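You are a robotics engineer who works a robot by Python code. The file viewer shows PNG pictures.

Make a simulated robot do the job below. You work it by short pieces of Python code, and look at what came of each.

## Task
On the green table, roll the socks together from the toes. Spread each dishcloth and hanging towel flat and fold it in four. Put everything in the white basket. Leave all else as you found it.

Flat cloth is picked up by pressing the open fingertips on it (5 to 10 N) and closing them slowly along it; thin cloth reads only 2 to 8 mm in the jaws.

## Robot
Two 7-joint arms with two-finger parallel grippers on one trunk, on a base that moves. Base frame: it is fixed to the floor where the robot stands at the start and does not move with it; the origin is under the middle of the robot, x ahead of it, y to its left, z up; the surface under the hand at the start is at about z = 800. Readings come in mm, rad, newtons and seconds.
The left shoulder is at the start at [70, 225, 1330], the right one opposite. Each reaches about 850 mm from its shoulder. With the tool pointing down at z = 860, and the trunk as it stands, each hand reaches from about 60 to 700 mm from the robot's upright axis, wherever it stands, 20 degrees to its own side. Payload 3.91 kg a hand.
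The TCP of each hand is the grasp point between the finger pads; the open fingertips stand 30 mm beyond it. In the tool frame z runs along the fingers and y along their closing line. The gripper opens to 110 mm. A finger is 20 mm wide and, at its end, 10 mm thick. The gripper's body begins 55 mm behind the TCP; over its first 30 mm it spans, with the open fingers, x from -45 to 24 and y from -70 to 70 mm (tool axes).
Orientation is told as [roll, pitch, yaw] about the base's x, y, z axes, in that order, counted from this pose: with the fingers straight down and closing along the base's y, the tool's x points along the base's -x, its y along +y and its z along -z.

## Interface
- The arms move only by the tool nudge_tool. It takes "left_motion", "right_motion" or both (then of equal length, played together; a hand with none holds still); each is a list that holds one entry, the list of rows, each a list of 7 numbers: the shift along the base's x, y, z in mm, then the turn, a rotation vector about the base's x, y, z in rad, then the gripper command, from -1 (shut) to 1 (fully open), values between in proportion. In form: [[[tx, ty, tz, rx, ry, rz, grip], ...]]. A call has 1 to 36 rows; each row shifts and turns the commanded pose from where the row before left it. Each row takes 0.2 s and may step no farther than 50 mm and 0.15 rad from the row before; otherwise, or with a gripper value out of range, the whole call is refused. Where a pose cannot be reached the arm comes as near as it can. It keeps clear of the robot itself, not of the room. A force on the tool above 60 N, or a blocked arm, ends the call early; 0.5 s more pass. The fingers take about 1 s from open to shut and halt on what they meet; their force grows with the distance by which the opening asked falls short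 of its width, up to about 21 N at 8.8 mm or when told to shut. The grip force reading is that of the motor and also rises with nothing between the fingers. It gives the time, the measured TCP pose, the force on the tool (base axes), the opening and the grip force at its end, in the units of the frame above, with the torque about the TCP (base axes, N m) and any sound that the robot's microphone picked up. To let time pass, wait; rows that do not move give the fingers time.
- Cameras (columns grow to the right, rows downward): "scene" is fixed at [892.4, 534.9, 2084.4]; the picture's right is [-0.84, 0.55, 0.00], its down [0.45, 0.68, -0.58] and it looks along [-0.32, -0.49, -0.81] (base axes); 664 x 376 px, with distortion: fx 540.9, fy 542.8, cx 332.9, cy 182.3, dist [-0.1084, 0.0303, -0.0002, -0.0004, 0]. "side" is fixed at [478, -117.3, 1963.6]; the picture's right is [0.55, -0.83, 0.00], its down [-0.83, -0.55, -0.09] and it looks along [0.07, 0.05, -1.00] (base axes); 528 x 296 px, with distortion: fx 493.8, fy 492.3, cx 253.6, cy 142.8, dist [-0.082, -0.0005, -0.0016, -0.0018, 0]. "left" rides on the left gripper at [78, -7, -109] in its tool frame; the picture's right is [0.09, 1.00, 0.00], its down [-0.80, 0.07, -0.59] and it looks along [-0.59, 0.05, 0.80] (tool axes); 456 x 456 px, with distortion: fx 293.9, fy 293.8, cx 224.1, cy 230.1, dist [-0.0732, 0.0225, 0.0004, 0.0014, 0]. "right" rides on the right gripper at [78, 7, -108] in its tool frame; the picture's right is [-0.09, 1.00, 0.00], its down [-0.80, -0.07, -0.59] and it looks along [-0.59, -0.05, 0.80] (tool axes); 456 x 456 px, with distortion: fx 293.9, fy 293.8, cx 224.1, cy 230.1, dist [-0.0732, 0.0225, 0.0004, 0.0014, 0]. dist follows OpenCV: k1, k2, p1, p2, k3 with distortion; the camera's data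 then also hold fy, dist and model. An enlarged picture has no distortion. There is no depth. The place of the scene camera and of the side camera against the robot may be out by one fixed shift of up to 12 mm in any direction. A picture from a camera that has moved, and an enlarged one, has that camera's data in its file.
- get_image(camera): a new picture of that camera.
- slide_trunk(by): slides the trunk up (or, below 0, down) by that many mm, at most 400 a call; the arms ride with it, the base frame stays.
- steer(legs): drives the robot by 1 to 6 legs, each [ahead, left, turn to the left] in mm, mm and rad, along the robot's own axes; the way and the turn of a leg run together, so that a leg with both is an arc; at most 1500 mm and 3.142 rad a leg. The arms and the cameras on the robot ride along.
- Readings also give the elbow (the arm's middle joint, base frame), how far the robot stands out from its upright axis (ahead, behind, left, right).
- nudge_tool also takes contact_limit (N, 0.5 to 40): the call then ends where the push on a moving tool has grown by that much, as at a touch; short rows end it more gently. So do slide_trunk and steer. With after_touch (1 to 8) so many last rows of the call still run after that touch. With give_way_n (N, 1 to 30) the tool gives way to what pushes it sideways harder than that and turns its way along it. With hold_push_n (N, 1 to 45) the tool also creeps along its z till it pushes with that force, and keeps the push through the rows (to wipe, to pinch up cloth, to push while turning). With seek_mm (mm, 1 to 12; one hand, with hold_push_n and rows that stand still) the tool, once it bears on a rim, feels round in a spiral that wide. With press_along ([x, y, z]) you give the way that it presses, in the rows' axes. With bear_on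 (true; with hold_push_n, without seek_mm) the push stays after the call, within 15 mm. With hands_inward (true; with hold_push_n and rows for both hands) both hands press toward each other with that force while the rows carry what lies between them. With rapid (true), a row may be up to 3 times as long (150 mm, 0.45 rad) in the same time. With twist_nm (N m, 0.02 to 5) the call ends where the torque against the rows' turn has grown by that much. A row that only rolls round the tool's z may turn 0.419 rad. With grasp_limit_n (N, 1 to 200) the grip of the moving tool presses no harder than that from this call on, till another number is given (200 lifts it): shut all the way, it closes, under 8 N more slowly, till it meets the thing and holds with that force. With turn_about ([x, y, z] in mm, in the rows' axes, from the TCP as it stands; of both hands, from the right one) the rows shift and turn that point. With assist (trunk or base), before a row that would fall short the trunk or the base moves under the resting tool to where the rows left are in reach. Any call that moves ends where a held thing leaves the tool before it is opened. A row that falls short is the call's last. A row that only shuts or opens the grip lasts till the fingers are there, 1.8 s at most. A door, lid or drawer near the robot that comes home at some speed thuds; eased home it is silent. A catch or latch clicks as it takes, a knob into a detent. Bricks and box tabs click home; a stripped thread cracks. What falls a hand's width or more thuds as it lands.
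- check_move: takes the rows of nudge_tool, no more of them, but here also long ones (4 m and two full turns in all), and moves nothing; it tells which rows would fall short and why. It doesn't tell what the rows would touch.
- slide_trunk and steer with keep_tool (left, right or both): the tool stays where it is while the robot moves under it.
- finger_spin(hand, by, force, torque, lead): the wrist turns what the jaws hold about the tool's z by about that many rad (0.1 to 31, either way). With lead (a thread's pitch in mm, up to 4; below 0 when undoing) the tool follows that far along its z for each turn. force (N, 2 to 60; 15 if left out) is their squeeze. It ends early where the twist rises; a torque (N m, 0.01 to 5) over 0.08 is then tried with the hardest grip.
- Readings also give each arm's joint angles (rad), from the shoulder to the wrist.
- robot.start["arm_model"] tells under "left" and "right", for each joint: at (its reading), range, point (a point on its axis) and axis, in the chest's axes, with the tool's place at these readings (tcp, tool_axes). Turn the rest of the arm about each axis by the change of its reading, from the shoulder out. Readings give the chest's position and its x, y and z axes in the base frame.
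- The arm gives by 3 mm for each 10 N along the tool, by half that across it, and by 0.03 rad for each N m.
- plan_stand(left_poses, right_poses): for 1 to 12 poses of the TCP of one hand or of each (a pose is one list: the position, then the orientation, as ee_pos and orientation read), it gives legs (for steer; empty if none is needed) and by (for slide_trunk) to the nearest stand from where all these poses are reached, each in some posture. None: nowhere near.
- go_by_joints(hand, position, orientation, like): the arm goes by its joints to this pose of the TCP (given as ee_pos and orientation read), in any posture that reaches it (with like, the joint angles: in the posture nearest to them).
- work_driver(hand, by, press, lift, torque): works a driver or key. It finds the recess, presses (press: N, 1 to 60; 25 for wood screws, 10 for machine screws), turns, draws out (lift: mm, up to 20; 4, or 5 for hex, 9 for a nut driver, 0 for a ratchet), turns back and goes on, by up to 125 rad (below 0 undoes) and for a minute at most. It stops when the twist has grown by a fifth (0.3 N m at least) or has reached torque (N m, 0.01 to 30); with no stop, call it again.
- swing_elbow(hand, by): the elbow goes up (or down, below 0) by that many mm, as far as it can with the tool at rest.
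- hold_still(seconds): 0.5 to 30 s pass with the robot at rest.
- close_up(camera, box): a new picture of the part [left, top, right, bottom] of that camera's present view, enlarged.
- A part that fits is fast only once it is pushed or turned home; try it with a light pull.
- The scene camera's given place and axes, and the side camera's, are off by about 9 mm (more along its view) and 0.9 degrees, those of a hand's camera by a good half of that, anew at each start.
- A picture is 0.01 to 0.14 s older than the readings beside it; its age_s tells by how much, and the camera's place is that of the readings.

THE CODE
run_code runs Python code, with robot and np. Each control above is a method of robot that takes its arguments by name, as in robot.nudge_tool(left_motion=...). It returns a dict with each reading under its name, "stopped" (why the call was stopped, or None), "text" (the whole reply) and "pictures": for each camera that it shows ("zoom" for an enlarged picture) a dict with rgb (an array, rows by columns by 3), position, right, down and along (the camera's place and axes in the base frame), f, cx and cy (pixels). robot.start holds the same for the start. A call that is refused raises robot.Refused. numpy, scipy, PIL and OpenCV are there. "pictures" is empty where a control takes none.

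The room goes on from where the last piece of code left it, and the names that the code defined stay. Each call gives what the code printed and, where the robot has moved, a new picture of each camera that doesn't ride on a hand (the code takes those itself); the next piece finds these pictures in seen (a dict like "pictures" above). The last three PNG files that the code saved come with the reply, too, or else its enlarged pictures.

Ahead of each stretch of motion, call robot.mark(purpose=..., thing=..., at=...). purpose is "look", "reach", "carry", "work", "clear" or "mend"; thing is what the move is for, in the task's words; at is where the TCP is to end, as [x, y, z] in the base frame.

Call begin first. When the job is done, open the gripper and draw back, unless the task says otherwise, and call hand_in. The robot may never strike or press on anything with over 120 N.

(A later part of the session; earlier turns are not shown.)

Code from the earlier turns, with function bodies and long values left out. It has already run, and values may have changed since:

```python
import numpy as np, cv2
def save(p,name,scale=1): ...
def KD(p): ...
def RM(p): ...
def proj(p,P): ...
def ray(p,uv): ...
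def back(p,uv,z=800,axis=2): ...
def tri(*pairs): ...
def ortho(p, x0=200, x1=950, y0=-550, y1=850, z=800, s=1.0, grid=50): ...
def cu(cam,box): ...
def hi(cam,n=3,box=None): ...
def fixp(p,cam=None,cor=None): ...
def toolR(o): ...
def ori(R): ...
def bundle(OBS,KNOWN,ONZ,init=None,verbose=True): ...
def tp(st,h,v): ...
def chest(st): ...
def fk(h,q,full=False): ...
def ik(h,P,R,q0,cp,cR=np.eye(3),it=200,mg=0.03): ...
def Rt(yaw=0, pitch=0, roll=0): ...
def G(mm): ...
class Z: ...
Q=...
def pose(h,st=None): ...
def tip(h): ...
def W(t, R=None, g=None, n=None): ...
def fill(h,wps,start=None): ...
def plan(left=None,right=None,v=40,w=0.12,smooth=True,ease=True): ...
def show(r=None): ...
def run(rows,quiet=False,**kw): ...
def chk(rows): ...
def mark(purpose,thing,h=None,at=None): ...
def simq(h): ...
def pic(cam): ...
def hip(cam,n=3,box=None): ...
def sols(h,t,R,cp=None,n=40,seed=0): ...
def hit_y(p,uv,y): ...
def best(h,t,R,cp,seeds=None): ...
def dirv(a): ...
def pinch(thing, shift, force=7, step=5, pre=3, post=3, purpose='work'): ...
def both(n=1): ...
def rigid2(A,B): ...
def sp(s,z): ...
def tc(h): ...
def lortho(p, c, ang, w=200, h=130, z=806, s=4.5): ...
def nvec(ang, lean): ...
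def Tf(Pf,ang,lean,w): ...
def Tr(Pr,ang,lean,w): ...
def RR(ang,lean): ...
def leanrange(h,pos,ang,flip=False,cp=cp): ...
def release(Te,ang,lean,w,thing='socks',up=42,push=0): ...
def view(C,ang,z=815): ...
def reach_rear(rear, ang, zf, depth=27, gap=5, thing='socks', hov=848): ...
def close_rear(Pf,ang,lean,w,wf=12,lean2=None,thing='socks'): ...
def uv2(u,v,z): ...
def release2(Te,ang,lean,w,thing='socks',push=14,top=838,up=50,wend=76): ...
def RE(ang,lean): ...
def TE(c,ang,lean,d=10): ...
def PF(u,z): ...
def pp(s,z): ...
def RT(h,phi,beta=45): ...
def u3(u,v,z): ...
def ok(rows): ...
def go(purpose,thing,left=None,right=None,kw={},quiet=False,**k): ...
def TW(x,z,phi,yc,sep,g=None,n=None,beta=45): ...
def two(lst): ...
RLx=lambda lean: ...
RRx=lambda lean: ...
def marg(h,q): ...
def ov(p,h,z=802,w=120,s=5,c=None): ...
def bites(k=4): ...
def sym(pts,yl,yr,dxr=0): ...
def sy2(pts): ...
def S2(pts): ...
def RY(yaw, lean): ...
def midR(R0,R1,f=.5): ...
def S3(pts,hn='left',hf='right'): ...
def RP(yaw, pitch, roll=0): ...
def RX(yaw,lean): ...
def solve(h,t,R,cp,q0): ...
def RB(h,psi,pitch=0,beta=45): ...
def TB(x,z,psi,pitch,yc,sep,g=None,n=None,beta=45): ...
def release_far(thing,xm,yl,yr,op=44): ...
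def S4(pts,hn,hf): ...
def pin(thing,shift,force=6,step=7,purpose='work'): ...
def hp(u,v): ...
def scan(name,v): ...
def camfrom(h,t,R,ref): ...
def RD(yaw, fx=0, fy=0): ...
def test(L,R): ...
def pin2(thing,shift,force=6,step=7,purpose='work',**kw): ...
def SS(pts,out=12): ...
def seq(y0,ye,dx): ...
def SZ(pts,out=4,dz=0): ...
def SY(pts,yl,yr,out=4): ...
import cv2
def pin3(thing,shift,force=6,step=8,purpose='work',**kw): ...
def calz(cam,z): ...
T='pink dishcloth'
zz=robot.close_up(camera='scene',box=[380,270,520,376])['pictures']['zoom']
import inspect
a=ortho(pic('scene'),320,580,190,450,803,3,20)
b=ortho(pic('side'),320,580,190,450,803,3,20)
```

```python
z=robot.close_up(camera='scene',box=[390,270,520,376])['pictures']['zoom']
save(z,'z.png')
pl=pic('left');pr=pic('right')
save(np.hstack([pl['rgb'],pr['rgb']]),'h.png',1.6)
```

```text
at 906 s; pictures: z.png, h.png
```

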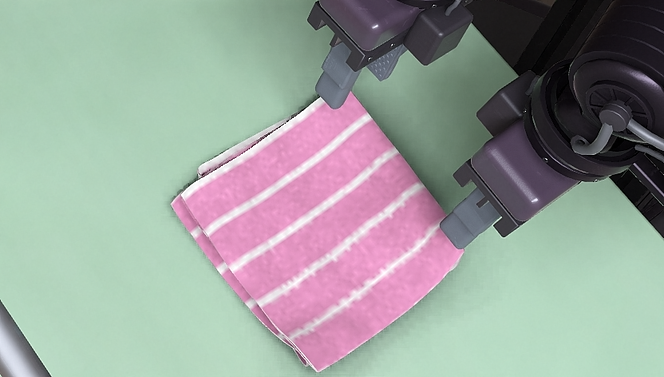

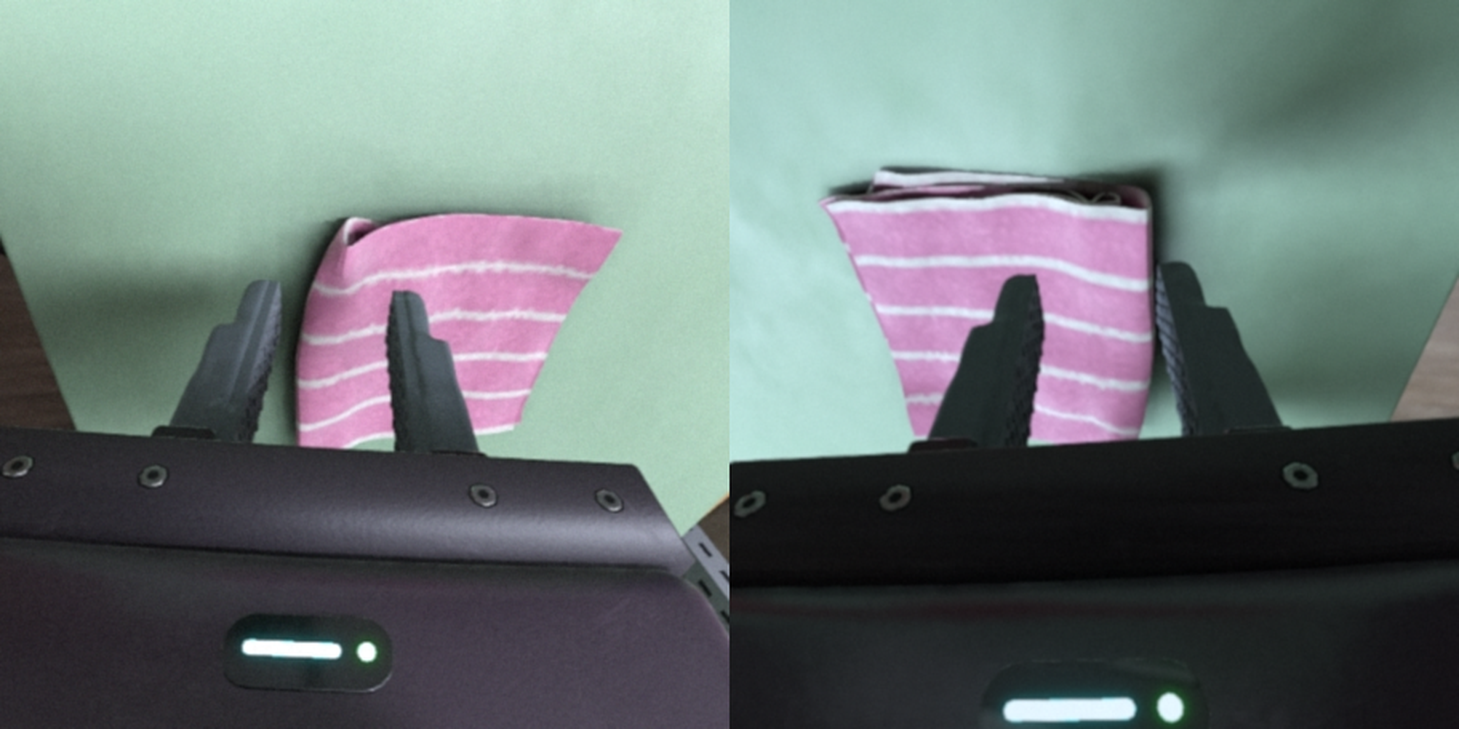

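```python
a=ortho(pl,330,540,230,430,808,3.5,20);b=ortho(pr,330,540,230,430,808,3.5,20)
save(np.hstack([a,b]),'a.png')
L=[W((415,465,915),RD(270,6,0),50),W((455,520,928),RD(270,2,0),70),W((490,560,930),RD(270),90)]
R=[W((378,275,860),RD(90,10,3),40),W((381,298,856),RP(89,6),52),W((384,322,842),RP(88,3),58)]
rows=plan(L,R);print(ok(rows),[len(v) for v in rows.values()] if isinstance(rows,dict) else len(rows))
```

```text
7 rows: left hand would fall short: row 4, 5, 6, 7 (row 4: joint 6 at its end (1 is at the shoulder); short by 9.0 mm and 0.017 rad; another posture of the arm reaches the last pose; with assist the robot looks for a place from which the rows are in reach)
False [7, 7]
at 906 s; pictures: scene, side, a.png
```

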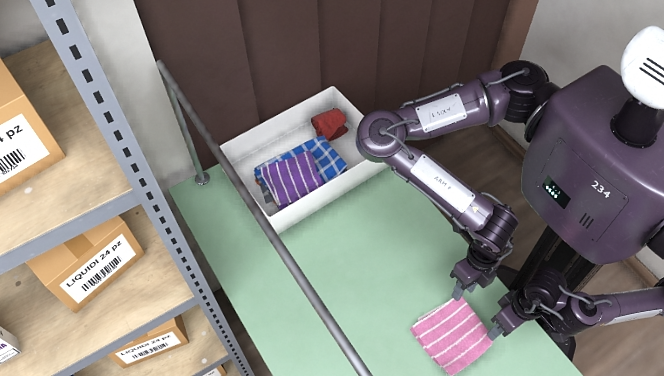

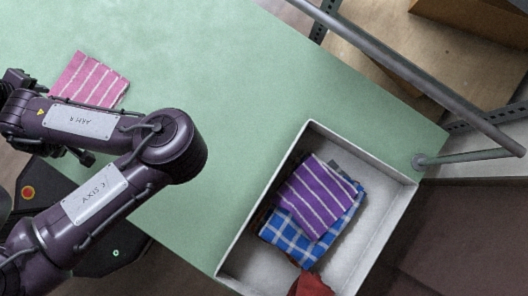

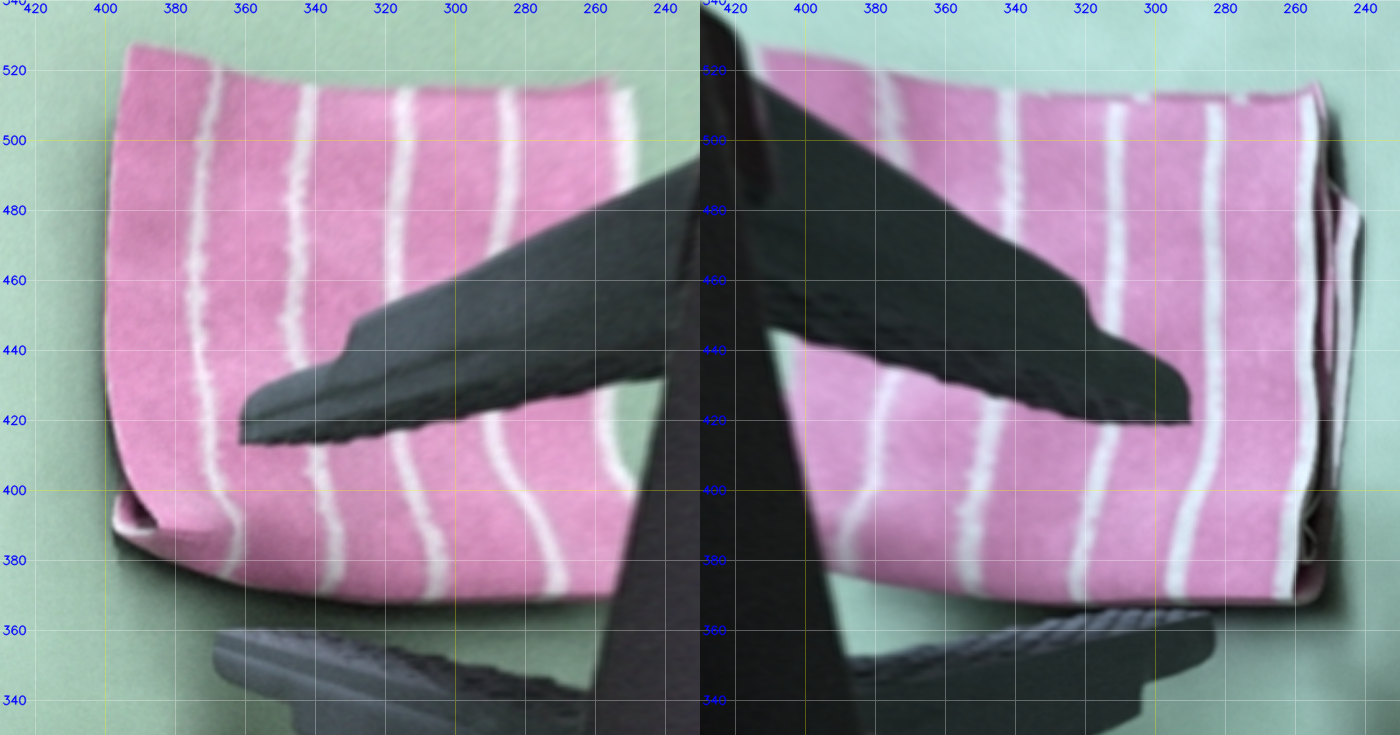

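```python
R=[W((378,275,860),RD(90,10,3),40),W((381,298,856),RP(89,6),52),W((385,323,842),RP(89,3),58)]
for L in ([W((400,455,905),RD(275,10,4),50),W((425,520,920),RD(285,10,10),70),W((440,570,925),RD(295,10,14),90)],
          [W((415,465,895),RD(270,10,0),50),W((455,520,905),RD(270,10,6),70),W((490,560,910),RD(270,10,8),90)],
          [W((400,455,895),RD(280,12,0),50),W((430,520,905),RD(295,12,0),70),W((450,570,910),RD(310,12,0),90)]):
    rows=plan(L,R);print(ok(rows))
```

```text
7 rows: every row is in reach
True
7 rows: every row is in reach
True
8 rows: every row is in reach
True
at 906 s; pictures: scene, side
```

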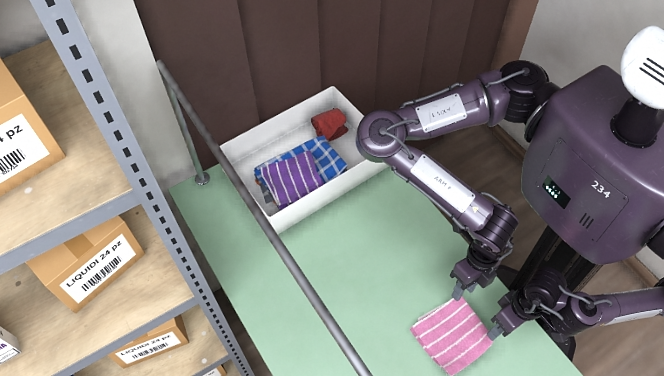

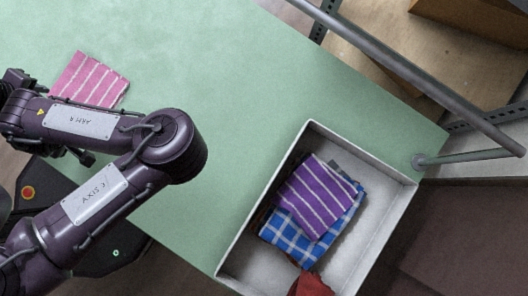

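```python
L=[W((400,455,905),RD(275,10,4),60),W((425,520,920),RD(285,10,10),90),W((440,570,925),RD(295,10,14),110)]
r=go('reach',T,left=L,right=R)
b=pic('right')
save(np.hstack([cv2.resize(b['rgb'],(800,800)),ov(b,'right',806,200,4)]),'a.png')
```

```text
7 rows: every row is in reach
t 909.1 stopped: None
  L tip [439.2 569.6 925.1] rpy [ 15.    8.3 -63.9] F [1.3, 0.1, 1.2] open 109.9 gf 0.1 q [-0.33 -0.06  0.08  2.43 -0.69 -1.98 -0.61] el [89.0, 530.0, 981.0]
  R tip [384.9 323.1 842. ] rpy [-3.1 -0.1 88.7] F [1.7, -1.1, 1.1] open 59.1 gf 0.1 q [ 1.49  0.14 -1.99  2.01 -1.23 -0.31  1.87] el [466.0, 74.0, 1238.0]
   left joints allow a turn about the tool's z of: [0.873, 0.0] | right joints allow a turn about the tool's z of: [1.222, -4.538]
at 909 s; pictures: scene, side, a.png
```

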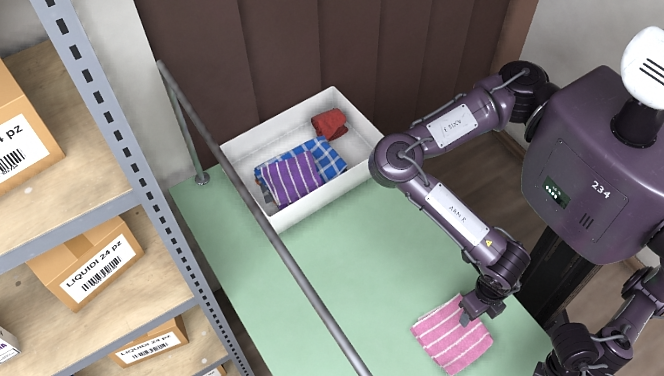

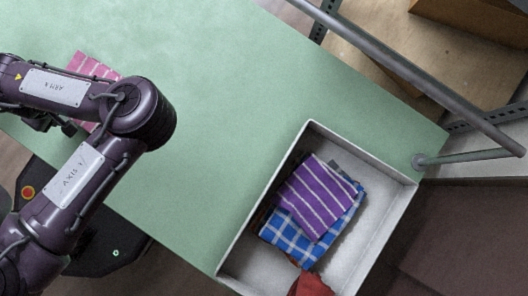

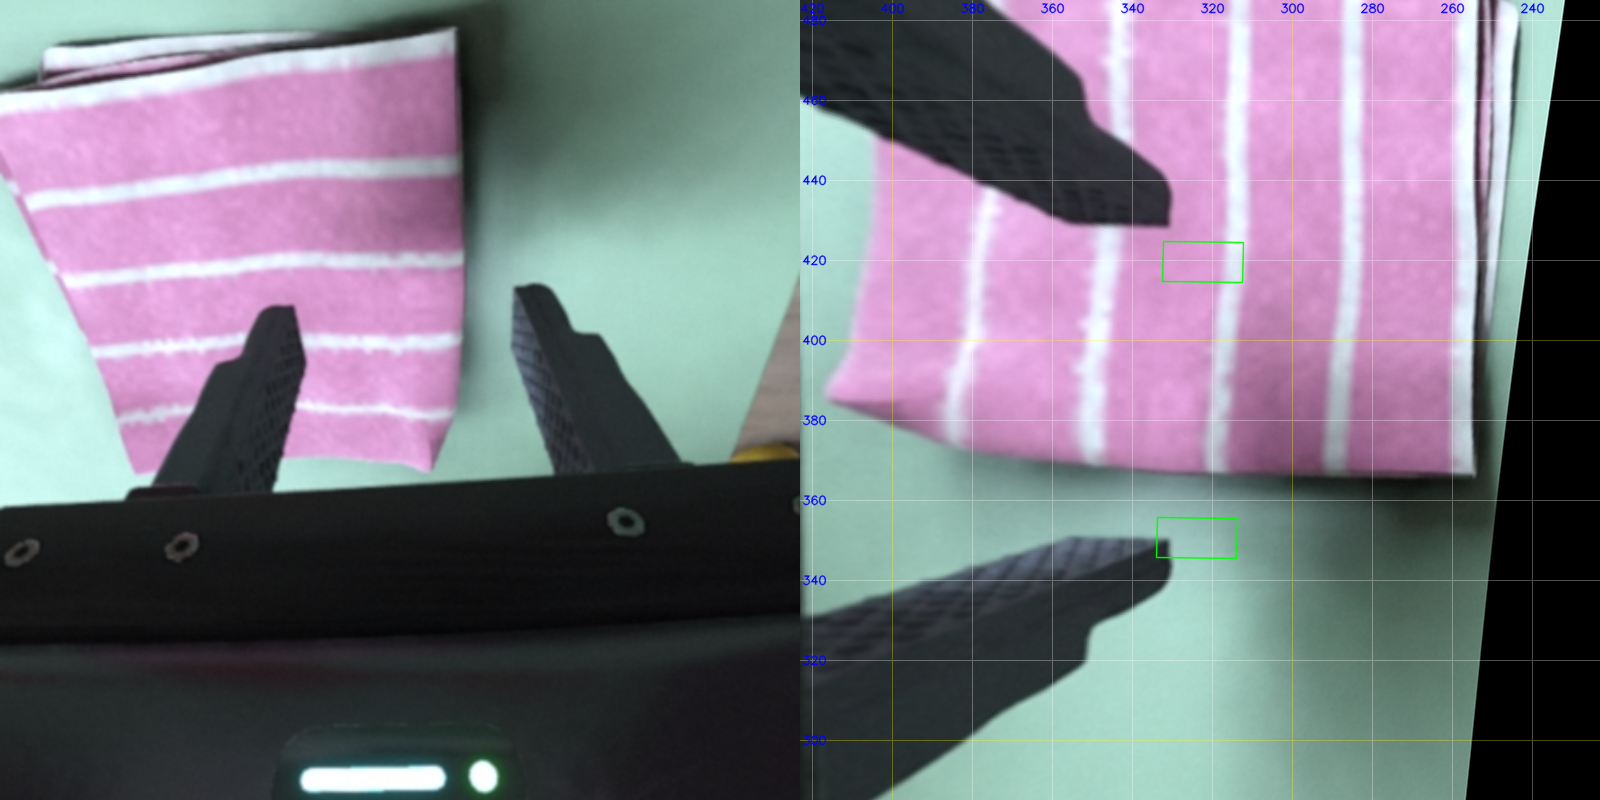

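```python
r=go('reach',T,right=[W((384,322,803),RP(89,3),58)],v=22)
r=pin3(T,{'right':(24,0,0)},force=7)
b=pic('right');save(b,'a.png',1.6)
```

```text
2 rows: every row is in reach
t 909.9 stopped: None
  L tip [439.9 569.3 924.4] rpy [ 15.    8.3 -63.9] F [1.4, 0.3, 1.4] open 109.9 gf 0.0 q [-0.33 -0.06  0.08  2.43 -0.69 -1.98 -0.6 ] el [90.0, 530.0, 981.0]
  R tip [383.9 322.4 802.8] rpy [-3.1  0.  89.1] F [2.0, 0.8, 0.2] open 59.1 gf 0.1 q [ 1.41  0.12 -2.06  1.93 -1.15 -0.38  1.79] el [462.0, 77.0, 1214.0]
   right joints allow a turn about the tool's z of: [1.222, -3.665]
pinch 912.7 [('right', array([407. , 322.5, 802.7]), 4.6, 13.4, [0.4, 1.0, 6.4])] None
at 913 s; pictures: scene, side, a.png
```

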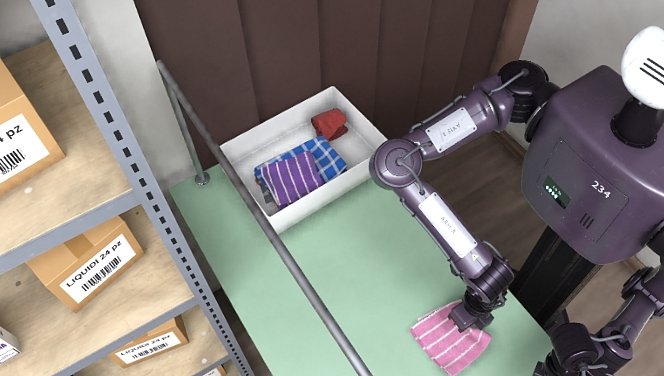

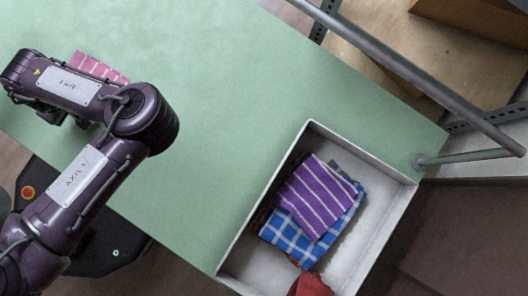

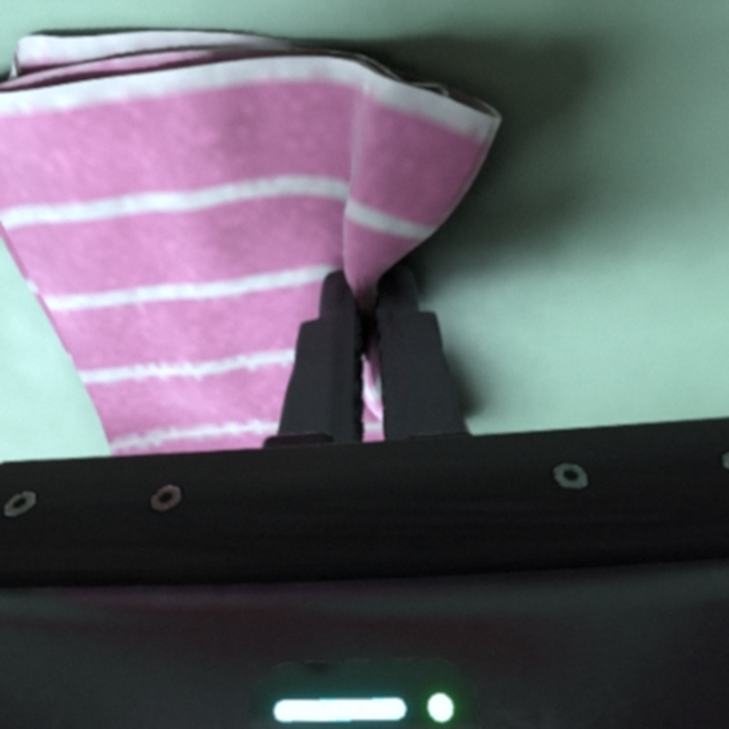

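```python
r=go('carry',T,right=[W((412,321,828),RP(89,3),0),W((424,316,862),RP(89,3),0)],v=16)
b=pic('right');z=robot.close_up(camera='scene',box=[390,260,520,376])['pictures']['zoom']
save(b,'a.png',1.6);save(z,'z.png')
```

```text
5 rows: every row is in reach
t 914.2 stopped: None
  L tip [439.7 569.3 924.4] rpy [ 15.    8.3 -63.9] F [1.5, 1.3, 1.1] open 109.9 gf 0.1 q [-0.33 -0.06  0.08  2.43 -0.69 -1.98 -0.61] el [89.0, 530.0, 981.0]
  R tip [424.9 315.6 860.5] rpy [-3.   0.1 88.9] F [1.5, 0.7, 1.1] open 4.6 gf 13.7 q [ 1.53  0.21 -1.94  1.96 -1.25 -0.23  1.76] el [465.0, 53.0, 1251.0]
   right joints allow a turn about the tool's z of: [1.222, -5.061]
at 914 s; pictures: scene, side, a.png, z.png
```

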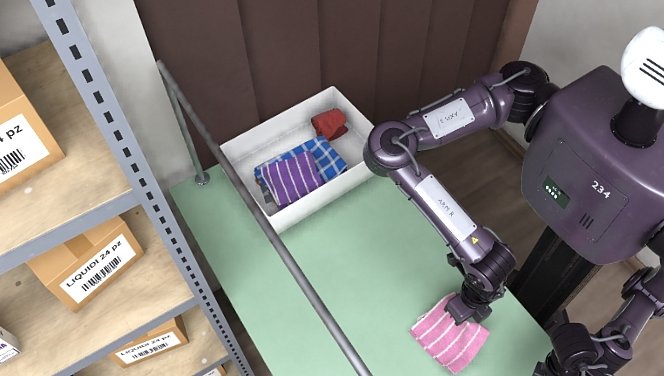

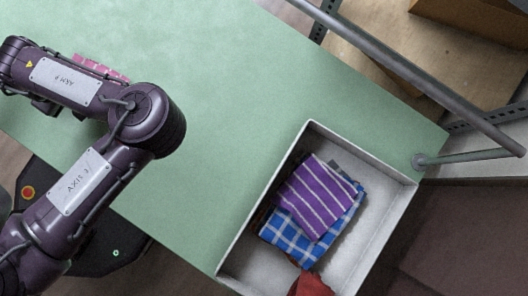

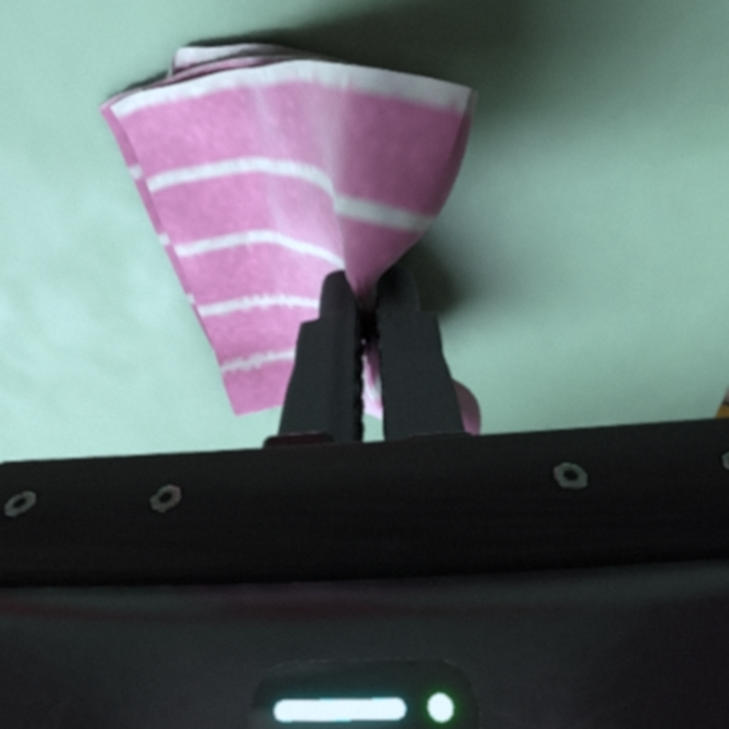

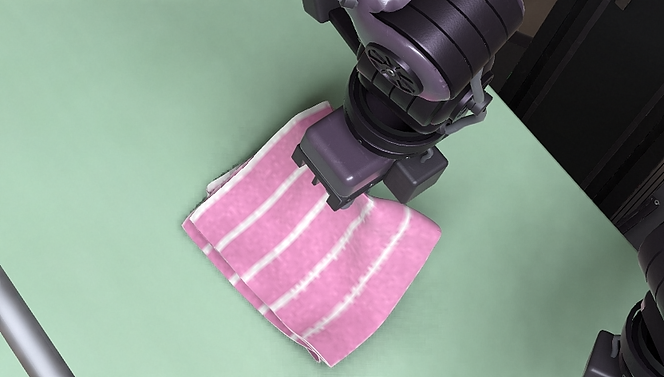

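```python
r=go('carry',T,right=[W((470,275,960),RP(88,3),0),W((525,90,1045),RP(86,2),0),W((585,-140,1058),RP(84,2),0),W((602,-258,1022),RP(86,4),0),W((604,-262,1000),RP(88,6),0)],v=44)
b=pic('right');z=robot.close_up(camera='scene',box=[230,100,380,250])['pictures']['zoom']
z2=robot.close_up(camera='side',box=[250,140,370,260])['pictures']['zoom']
save(b,'a.png',1.6);save(z,'z.png');save(z2,'z2.png')
```

```text
18 rows: every row is in reach
t 919.3 stopped: None
  L tip [439.6 567.9 924.8] rpy [ 15.    8.4 -63.9] F [1.5, 0.5, 1.6] open 109.9 gf 0.0 q [-0.33 -0.06  0.08  2.43 -0.69 -1.97 -0.61] el [89.0, 530.0, 981.0]
  R tip [ 604.2 -262.3  999.6] rpy [-6.1 -0.2 87.9] F [2.4, 0.4, 0.6] open 4.6 gf 13.6 q [ 2.1   1.13 -2.36  1.08 -1.29  0.34 -0.04] el [296.0, -169.0, 1329.0]
   right joints allow a turn about the tool's z of: [3.142, -2.967]
at 920 s; pictures: scene, side, a.png, z.png, z2.png
```

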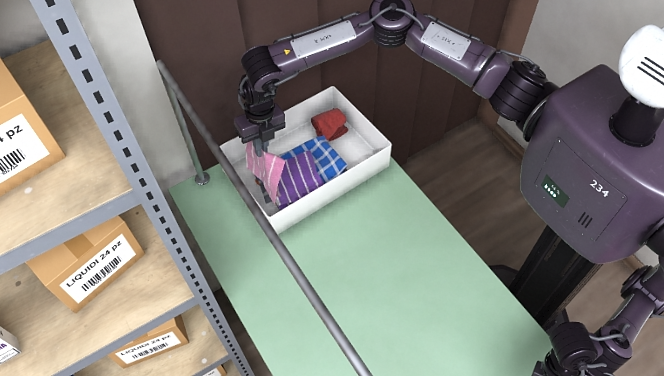

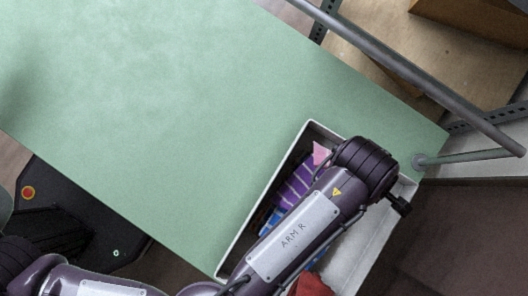

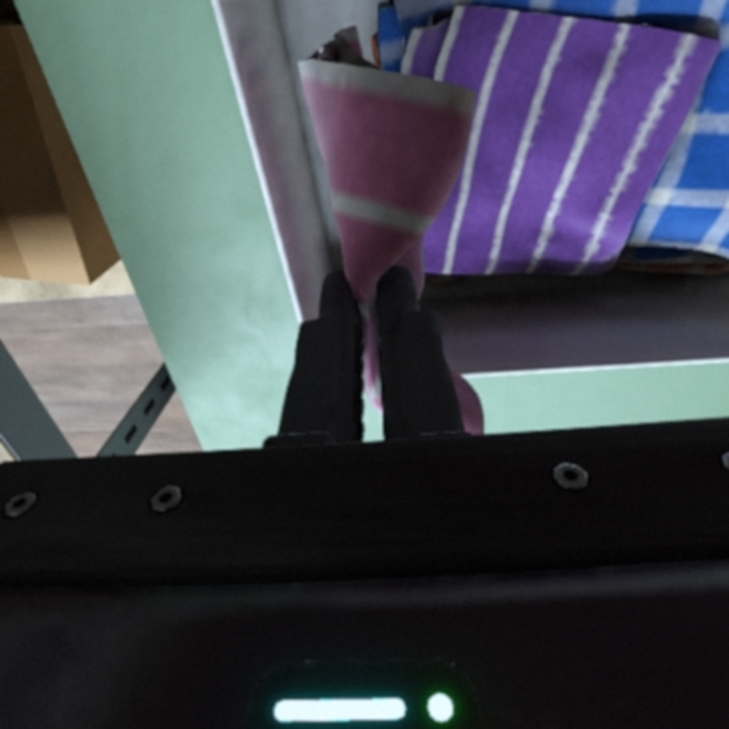

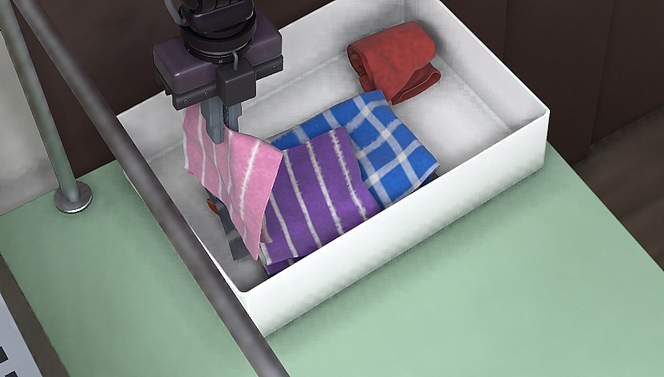

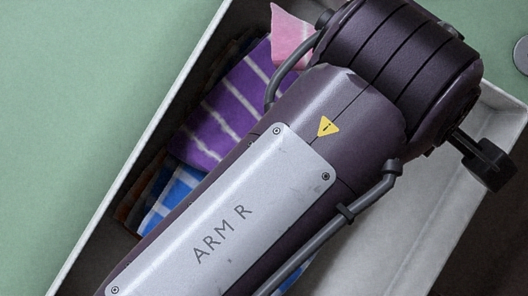

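```python
r=go('carry',T,right=[W((603,-262,980),RP(89,10),0),W((588,-262,958),RP(90,20),0),W((556,-262,928),RP(90,31),0)],v=24)
b=pic('right');z=robot.close_up(camera='scene',box=[230,100,380,250])['pictures']['zoom']
z2=robot.close_up(camera='side',box=[250,140,370,260])['pictures']['zoom']
save(b,'a.png',1.6);save(z,'z.png',1.6);save(z2,'z2.png')
```

```text
6 rows: every row is in reach
t 921.7 stopped: None
  L tip [439.6 567.8 924.6] rpy [ 15.    8.4 -63.9] F [2.6, 1.0, 2.1] open 109.9 gf 0.0 q [-0.33 -0.06  0.08  2.42 -0.69 -1.97 -0.61] el [90.0, 531.0, 982.0]
  R tip [ 556.1 -261.7  928.2] rpy [-31.1   0.1  89.8] F [2.2, -0.7, 0.0] open 4.1 gf 12.6 q [ 1.96  1.78 -2.16  1.61 -0.82  0.   -0.18] el [129.0, -200.0, 1244.0]
   right joints allow a turn about the tool's z of: [3.491, -2.793]
at 922 s; pictures: scene, side, a.png, z.png, z2.png
```

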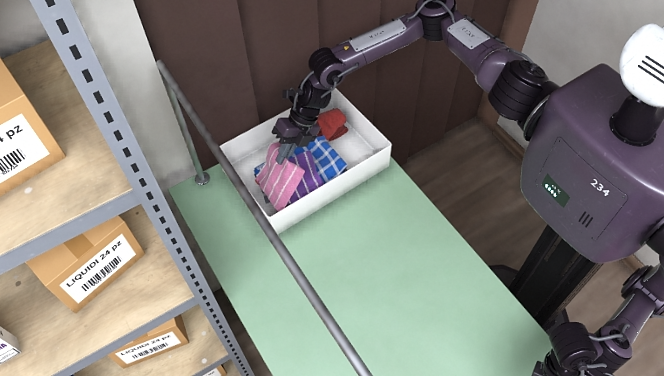

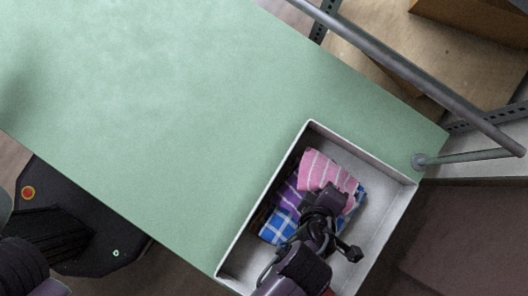

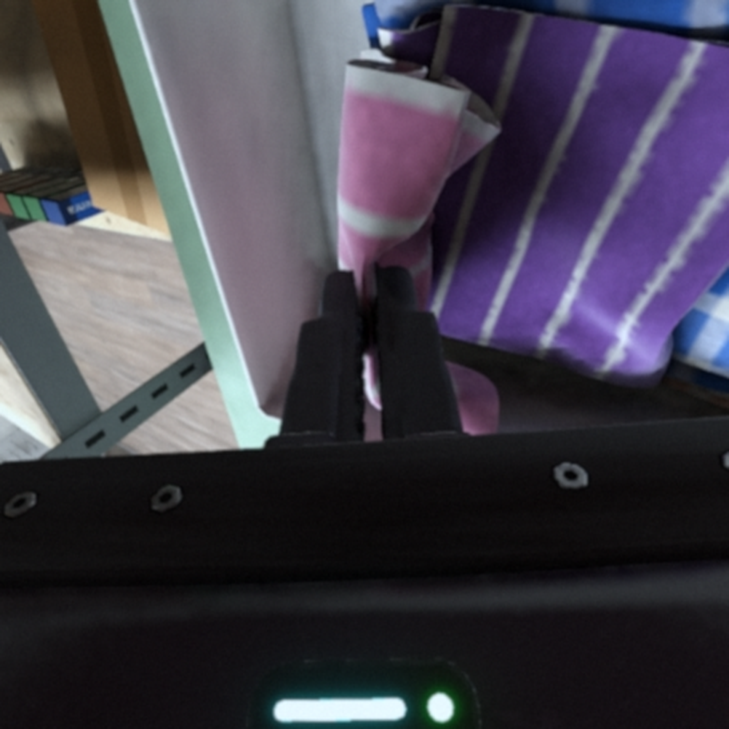

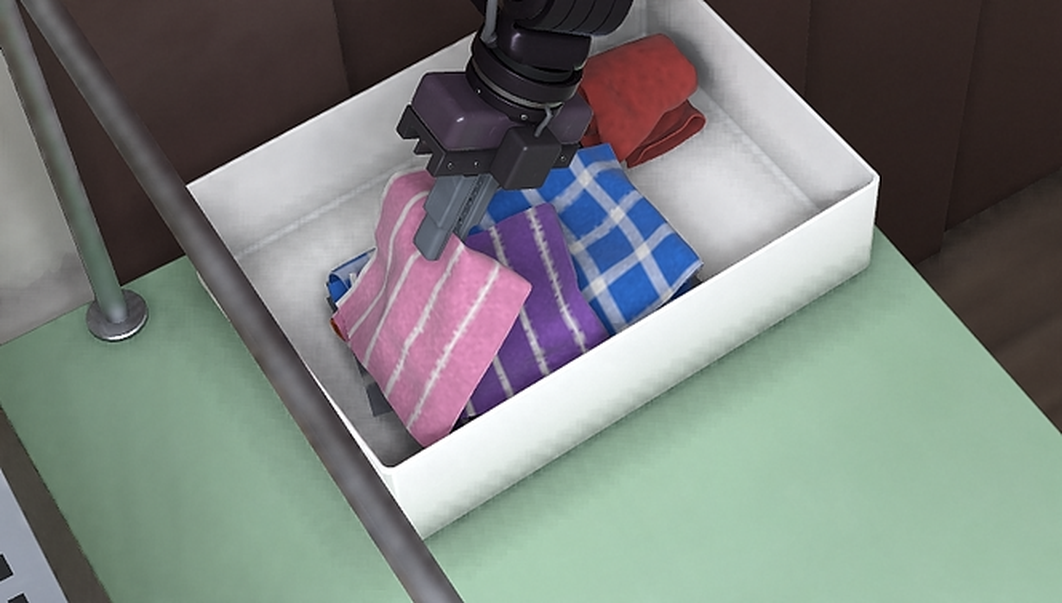

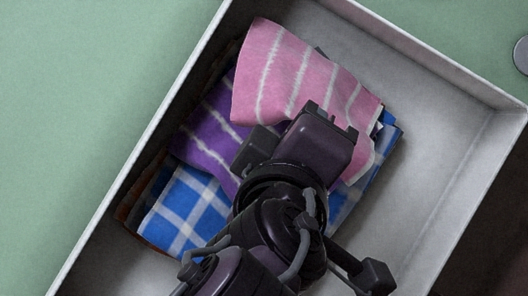

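```python
zz=robot.close_up(camera='right',box=[190,10,340,160])['pictures']['zoom']
z3=robot.close_up(camera='side',box=[300,155,380,220])['pictures']['zoom']
z4=robot.close_up(camera='scene',box=[240,130,330,215])['pictures']['zoom']
save(zz,'a.png',1.6);save(z3,'z.png',2);save(z4,'z2.png',1.6)
for uv in [(500/1.6,127/1.6),(467/1.6,92/1.6),(347/1.6,62/1.6)]:
    print([np.round(back(b,uv,z),0) for z in (845,860,880,900,920)])
```

```text
[array([ 544., -295.,  845.]), array([ 539., -298.,  860.]), array([ 533., -301.,  880.]), array([ 527., -305.,  900.]), array([ 521., -309.,  920.])]
[array([ 557., -308.,  845.]), array([ 552., -309.,  860.]), array([ 544., -312.,  880.]), array([ 537., -314.,  900.]), array([ 529., -316.,  920.])]
[array([ 610., -321.,  845.]), array([ 601., -321.,  860.]), array([ 588., -322.,  880.]), array([ 575., -323.,  900.]), array([ 562., -324.,  920.])]
at 922 s; pictures: a.png, z.png, z2.png
```

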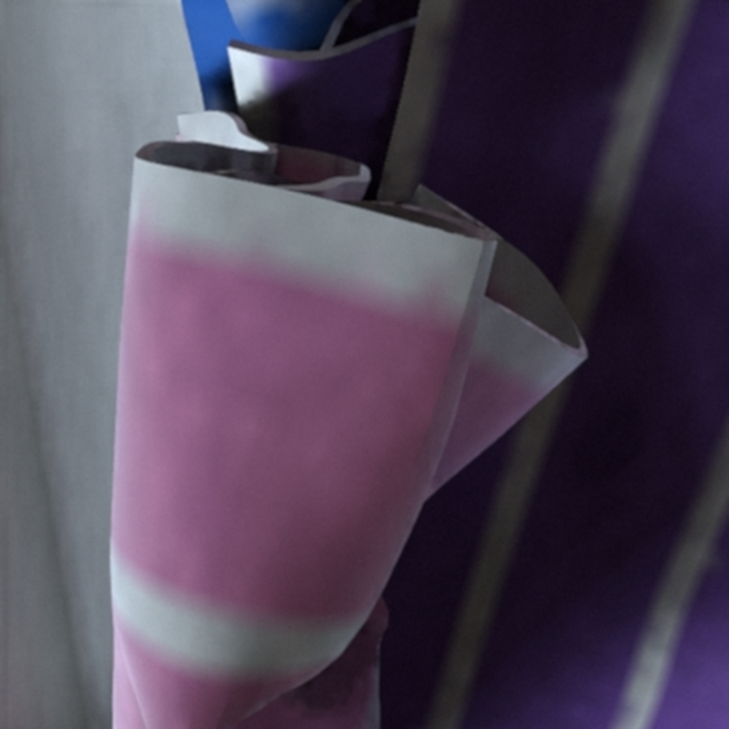

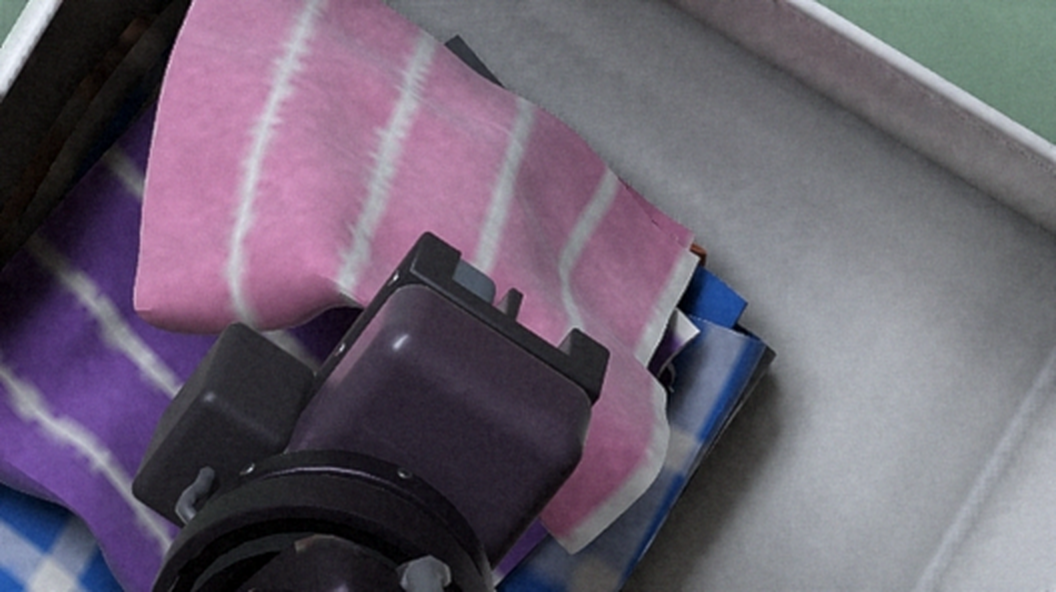

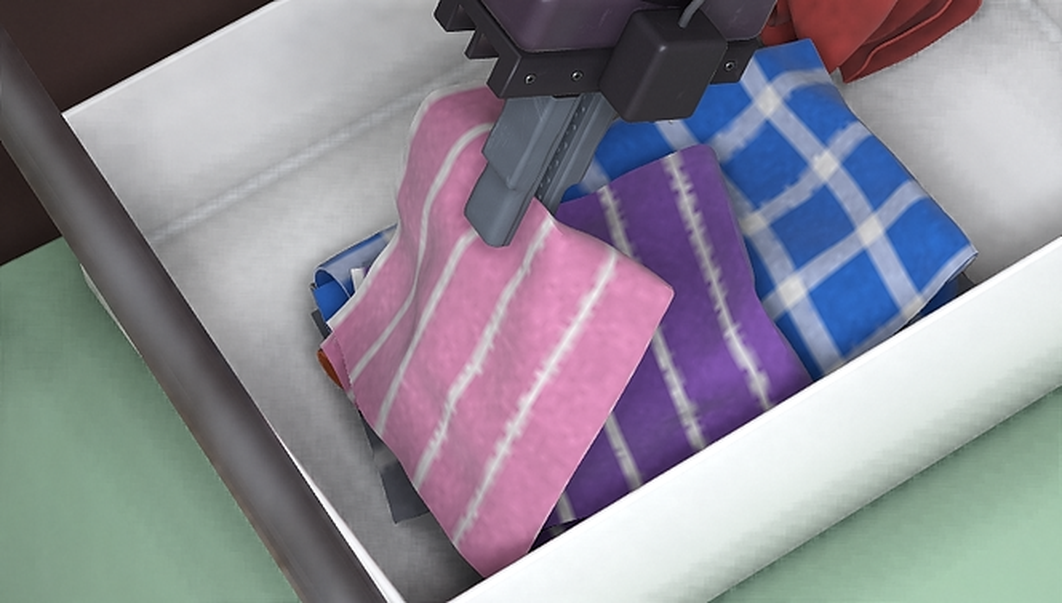

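```python
r=go('carry',T,right=[W((535,-262,922),RP(90,33),0),W((510,-262,907),RP(90,33),0)],v=16)
def lookb():
    global b,z3,z4
    b=pic('right')
    z3=robot.close_up(camera='side',box=[270,150,380,240])['pictures']['zoom']
    z4=robot.close_up(camera='scene',box=[240,125,345,220])['pictures']['zoom']
    save(b,'a.png',1.8);save(z3,'z.png',2);save(z4,'z2.png',1.6)
lookb()
```

```text
5 rows: every row is in reach
t 923.3 stopped: None
  L tip [439.7 567.7 924.7] rpy [ 15.    8.4 -63.9] F [1.9, 0.4, 2.0] open 109.9 gf 0.0 q [-0.33 -0.06  0.08  2.42 -0.69 -1.97 -0.61] el [90.0, 531.0, 982.0]
  R tip [ 509.1 -262.1  907.2] rpy [-32.5  -0.1  90.1] F [1.7, -0.3, -0.1] open 4.1 gf 12.9 q [ 1.89  1.94 -2.14  1.7  -0.76 -0.   -0.28] el [82.0, -189.0, 1232.0]
   right joints allow a turn about the tool's z of: [3.665, -2.793]
at 924 s; pictures: scene, side, a.png, z.png, z2.png
```

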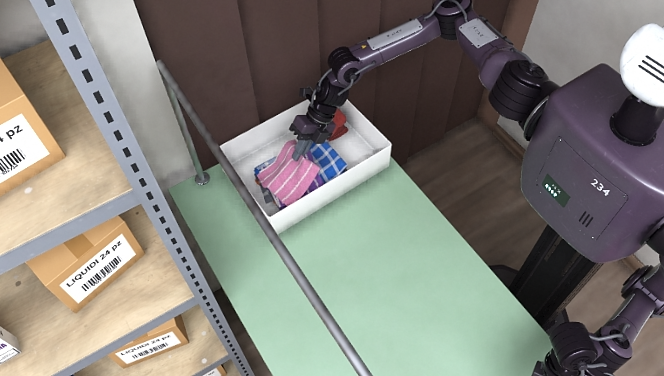

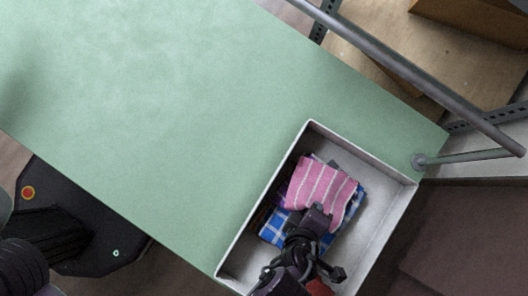

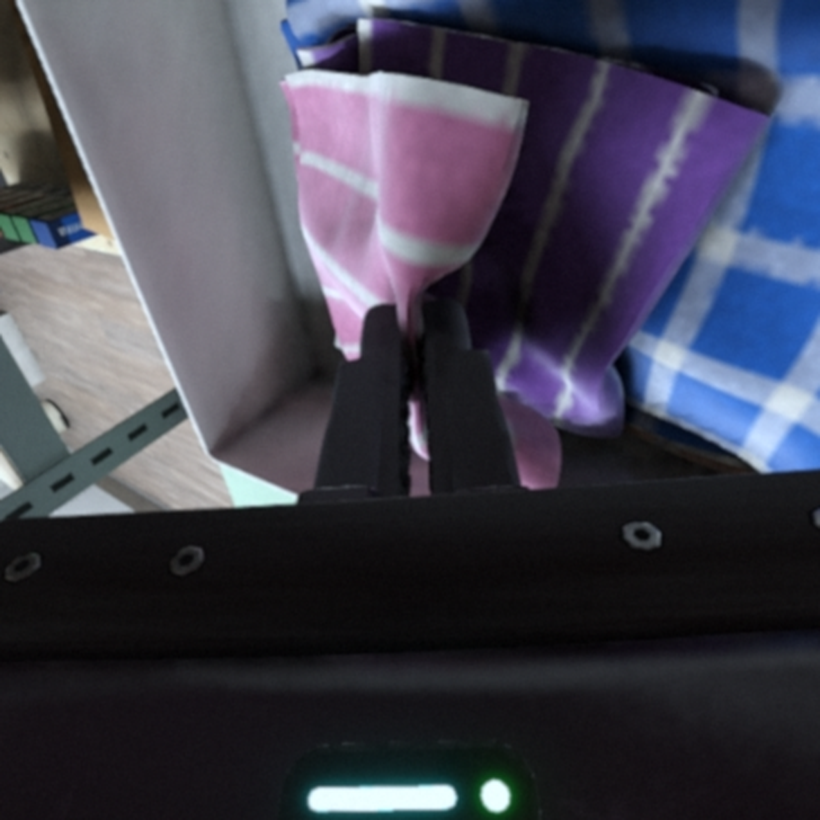

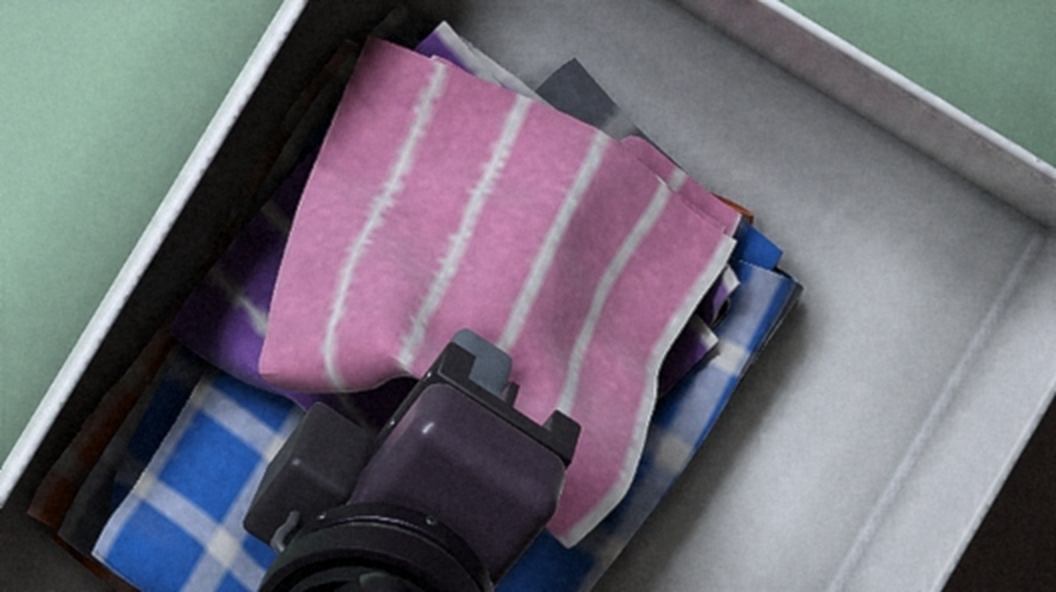

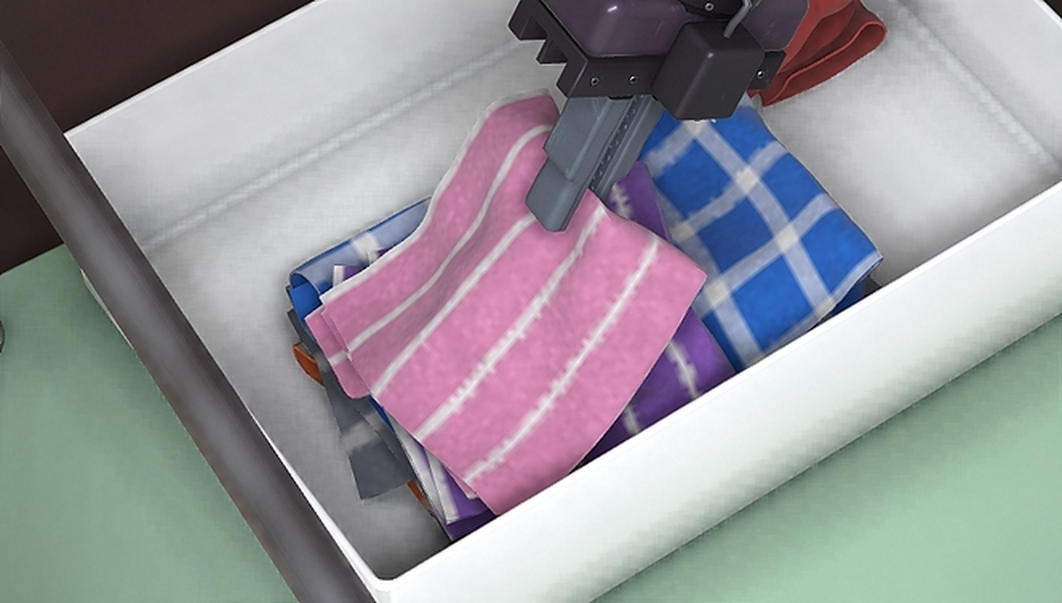

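```python
r=go('carry',T,right=[W((495,-262,890),RP(90,34),0),W((486,-262,870),RP(90,35),0)],v=14)
lookb()
```

```text
5 rows: every row is in reach
t 925.0 stopped: None
  L tip [439.5 567.8 924.8] rpy [ 15.    8.4 -63.9] F [1.9, 0.4, 2.0] open 109.9 gf 0.1 q [-0.33 -0.06  0.08  2.42 -0.69 -1.97 -0.61] el [90.0, 531.0, 982.0]
  R tip [ 486.2 -261.7  869.3] rpy [-35.4  -0.1  90.2] F [1.9, -1.6, 0.5] open 4.1 gf 12.8 q [ 1.86  2.   -2.27  1.7  -0.57  0.03 -0.34] el [65.0, -182.0, 1228.0]
   right joints allow a turn about the tool's z of: [3.84, -2.793]
at 925 s; pictures: scene, side, a.png, z.png, z2.png
```

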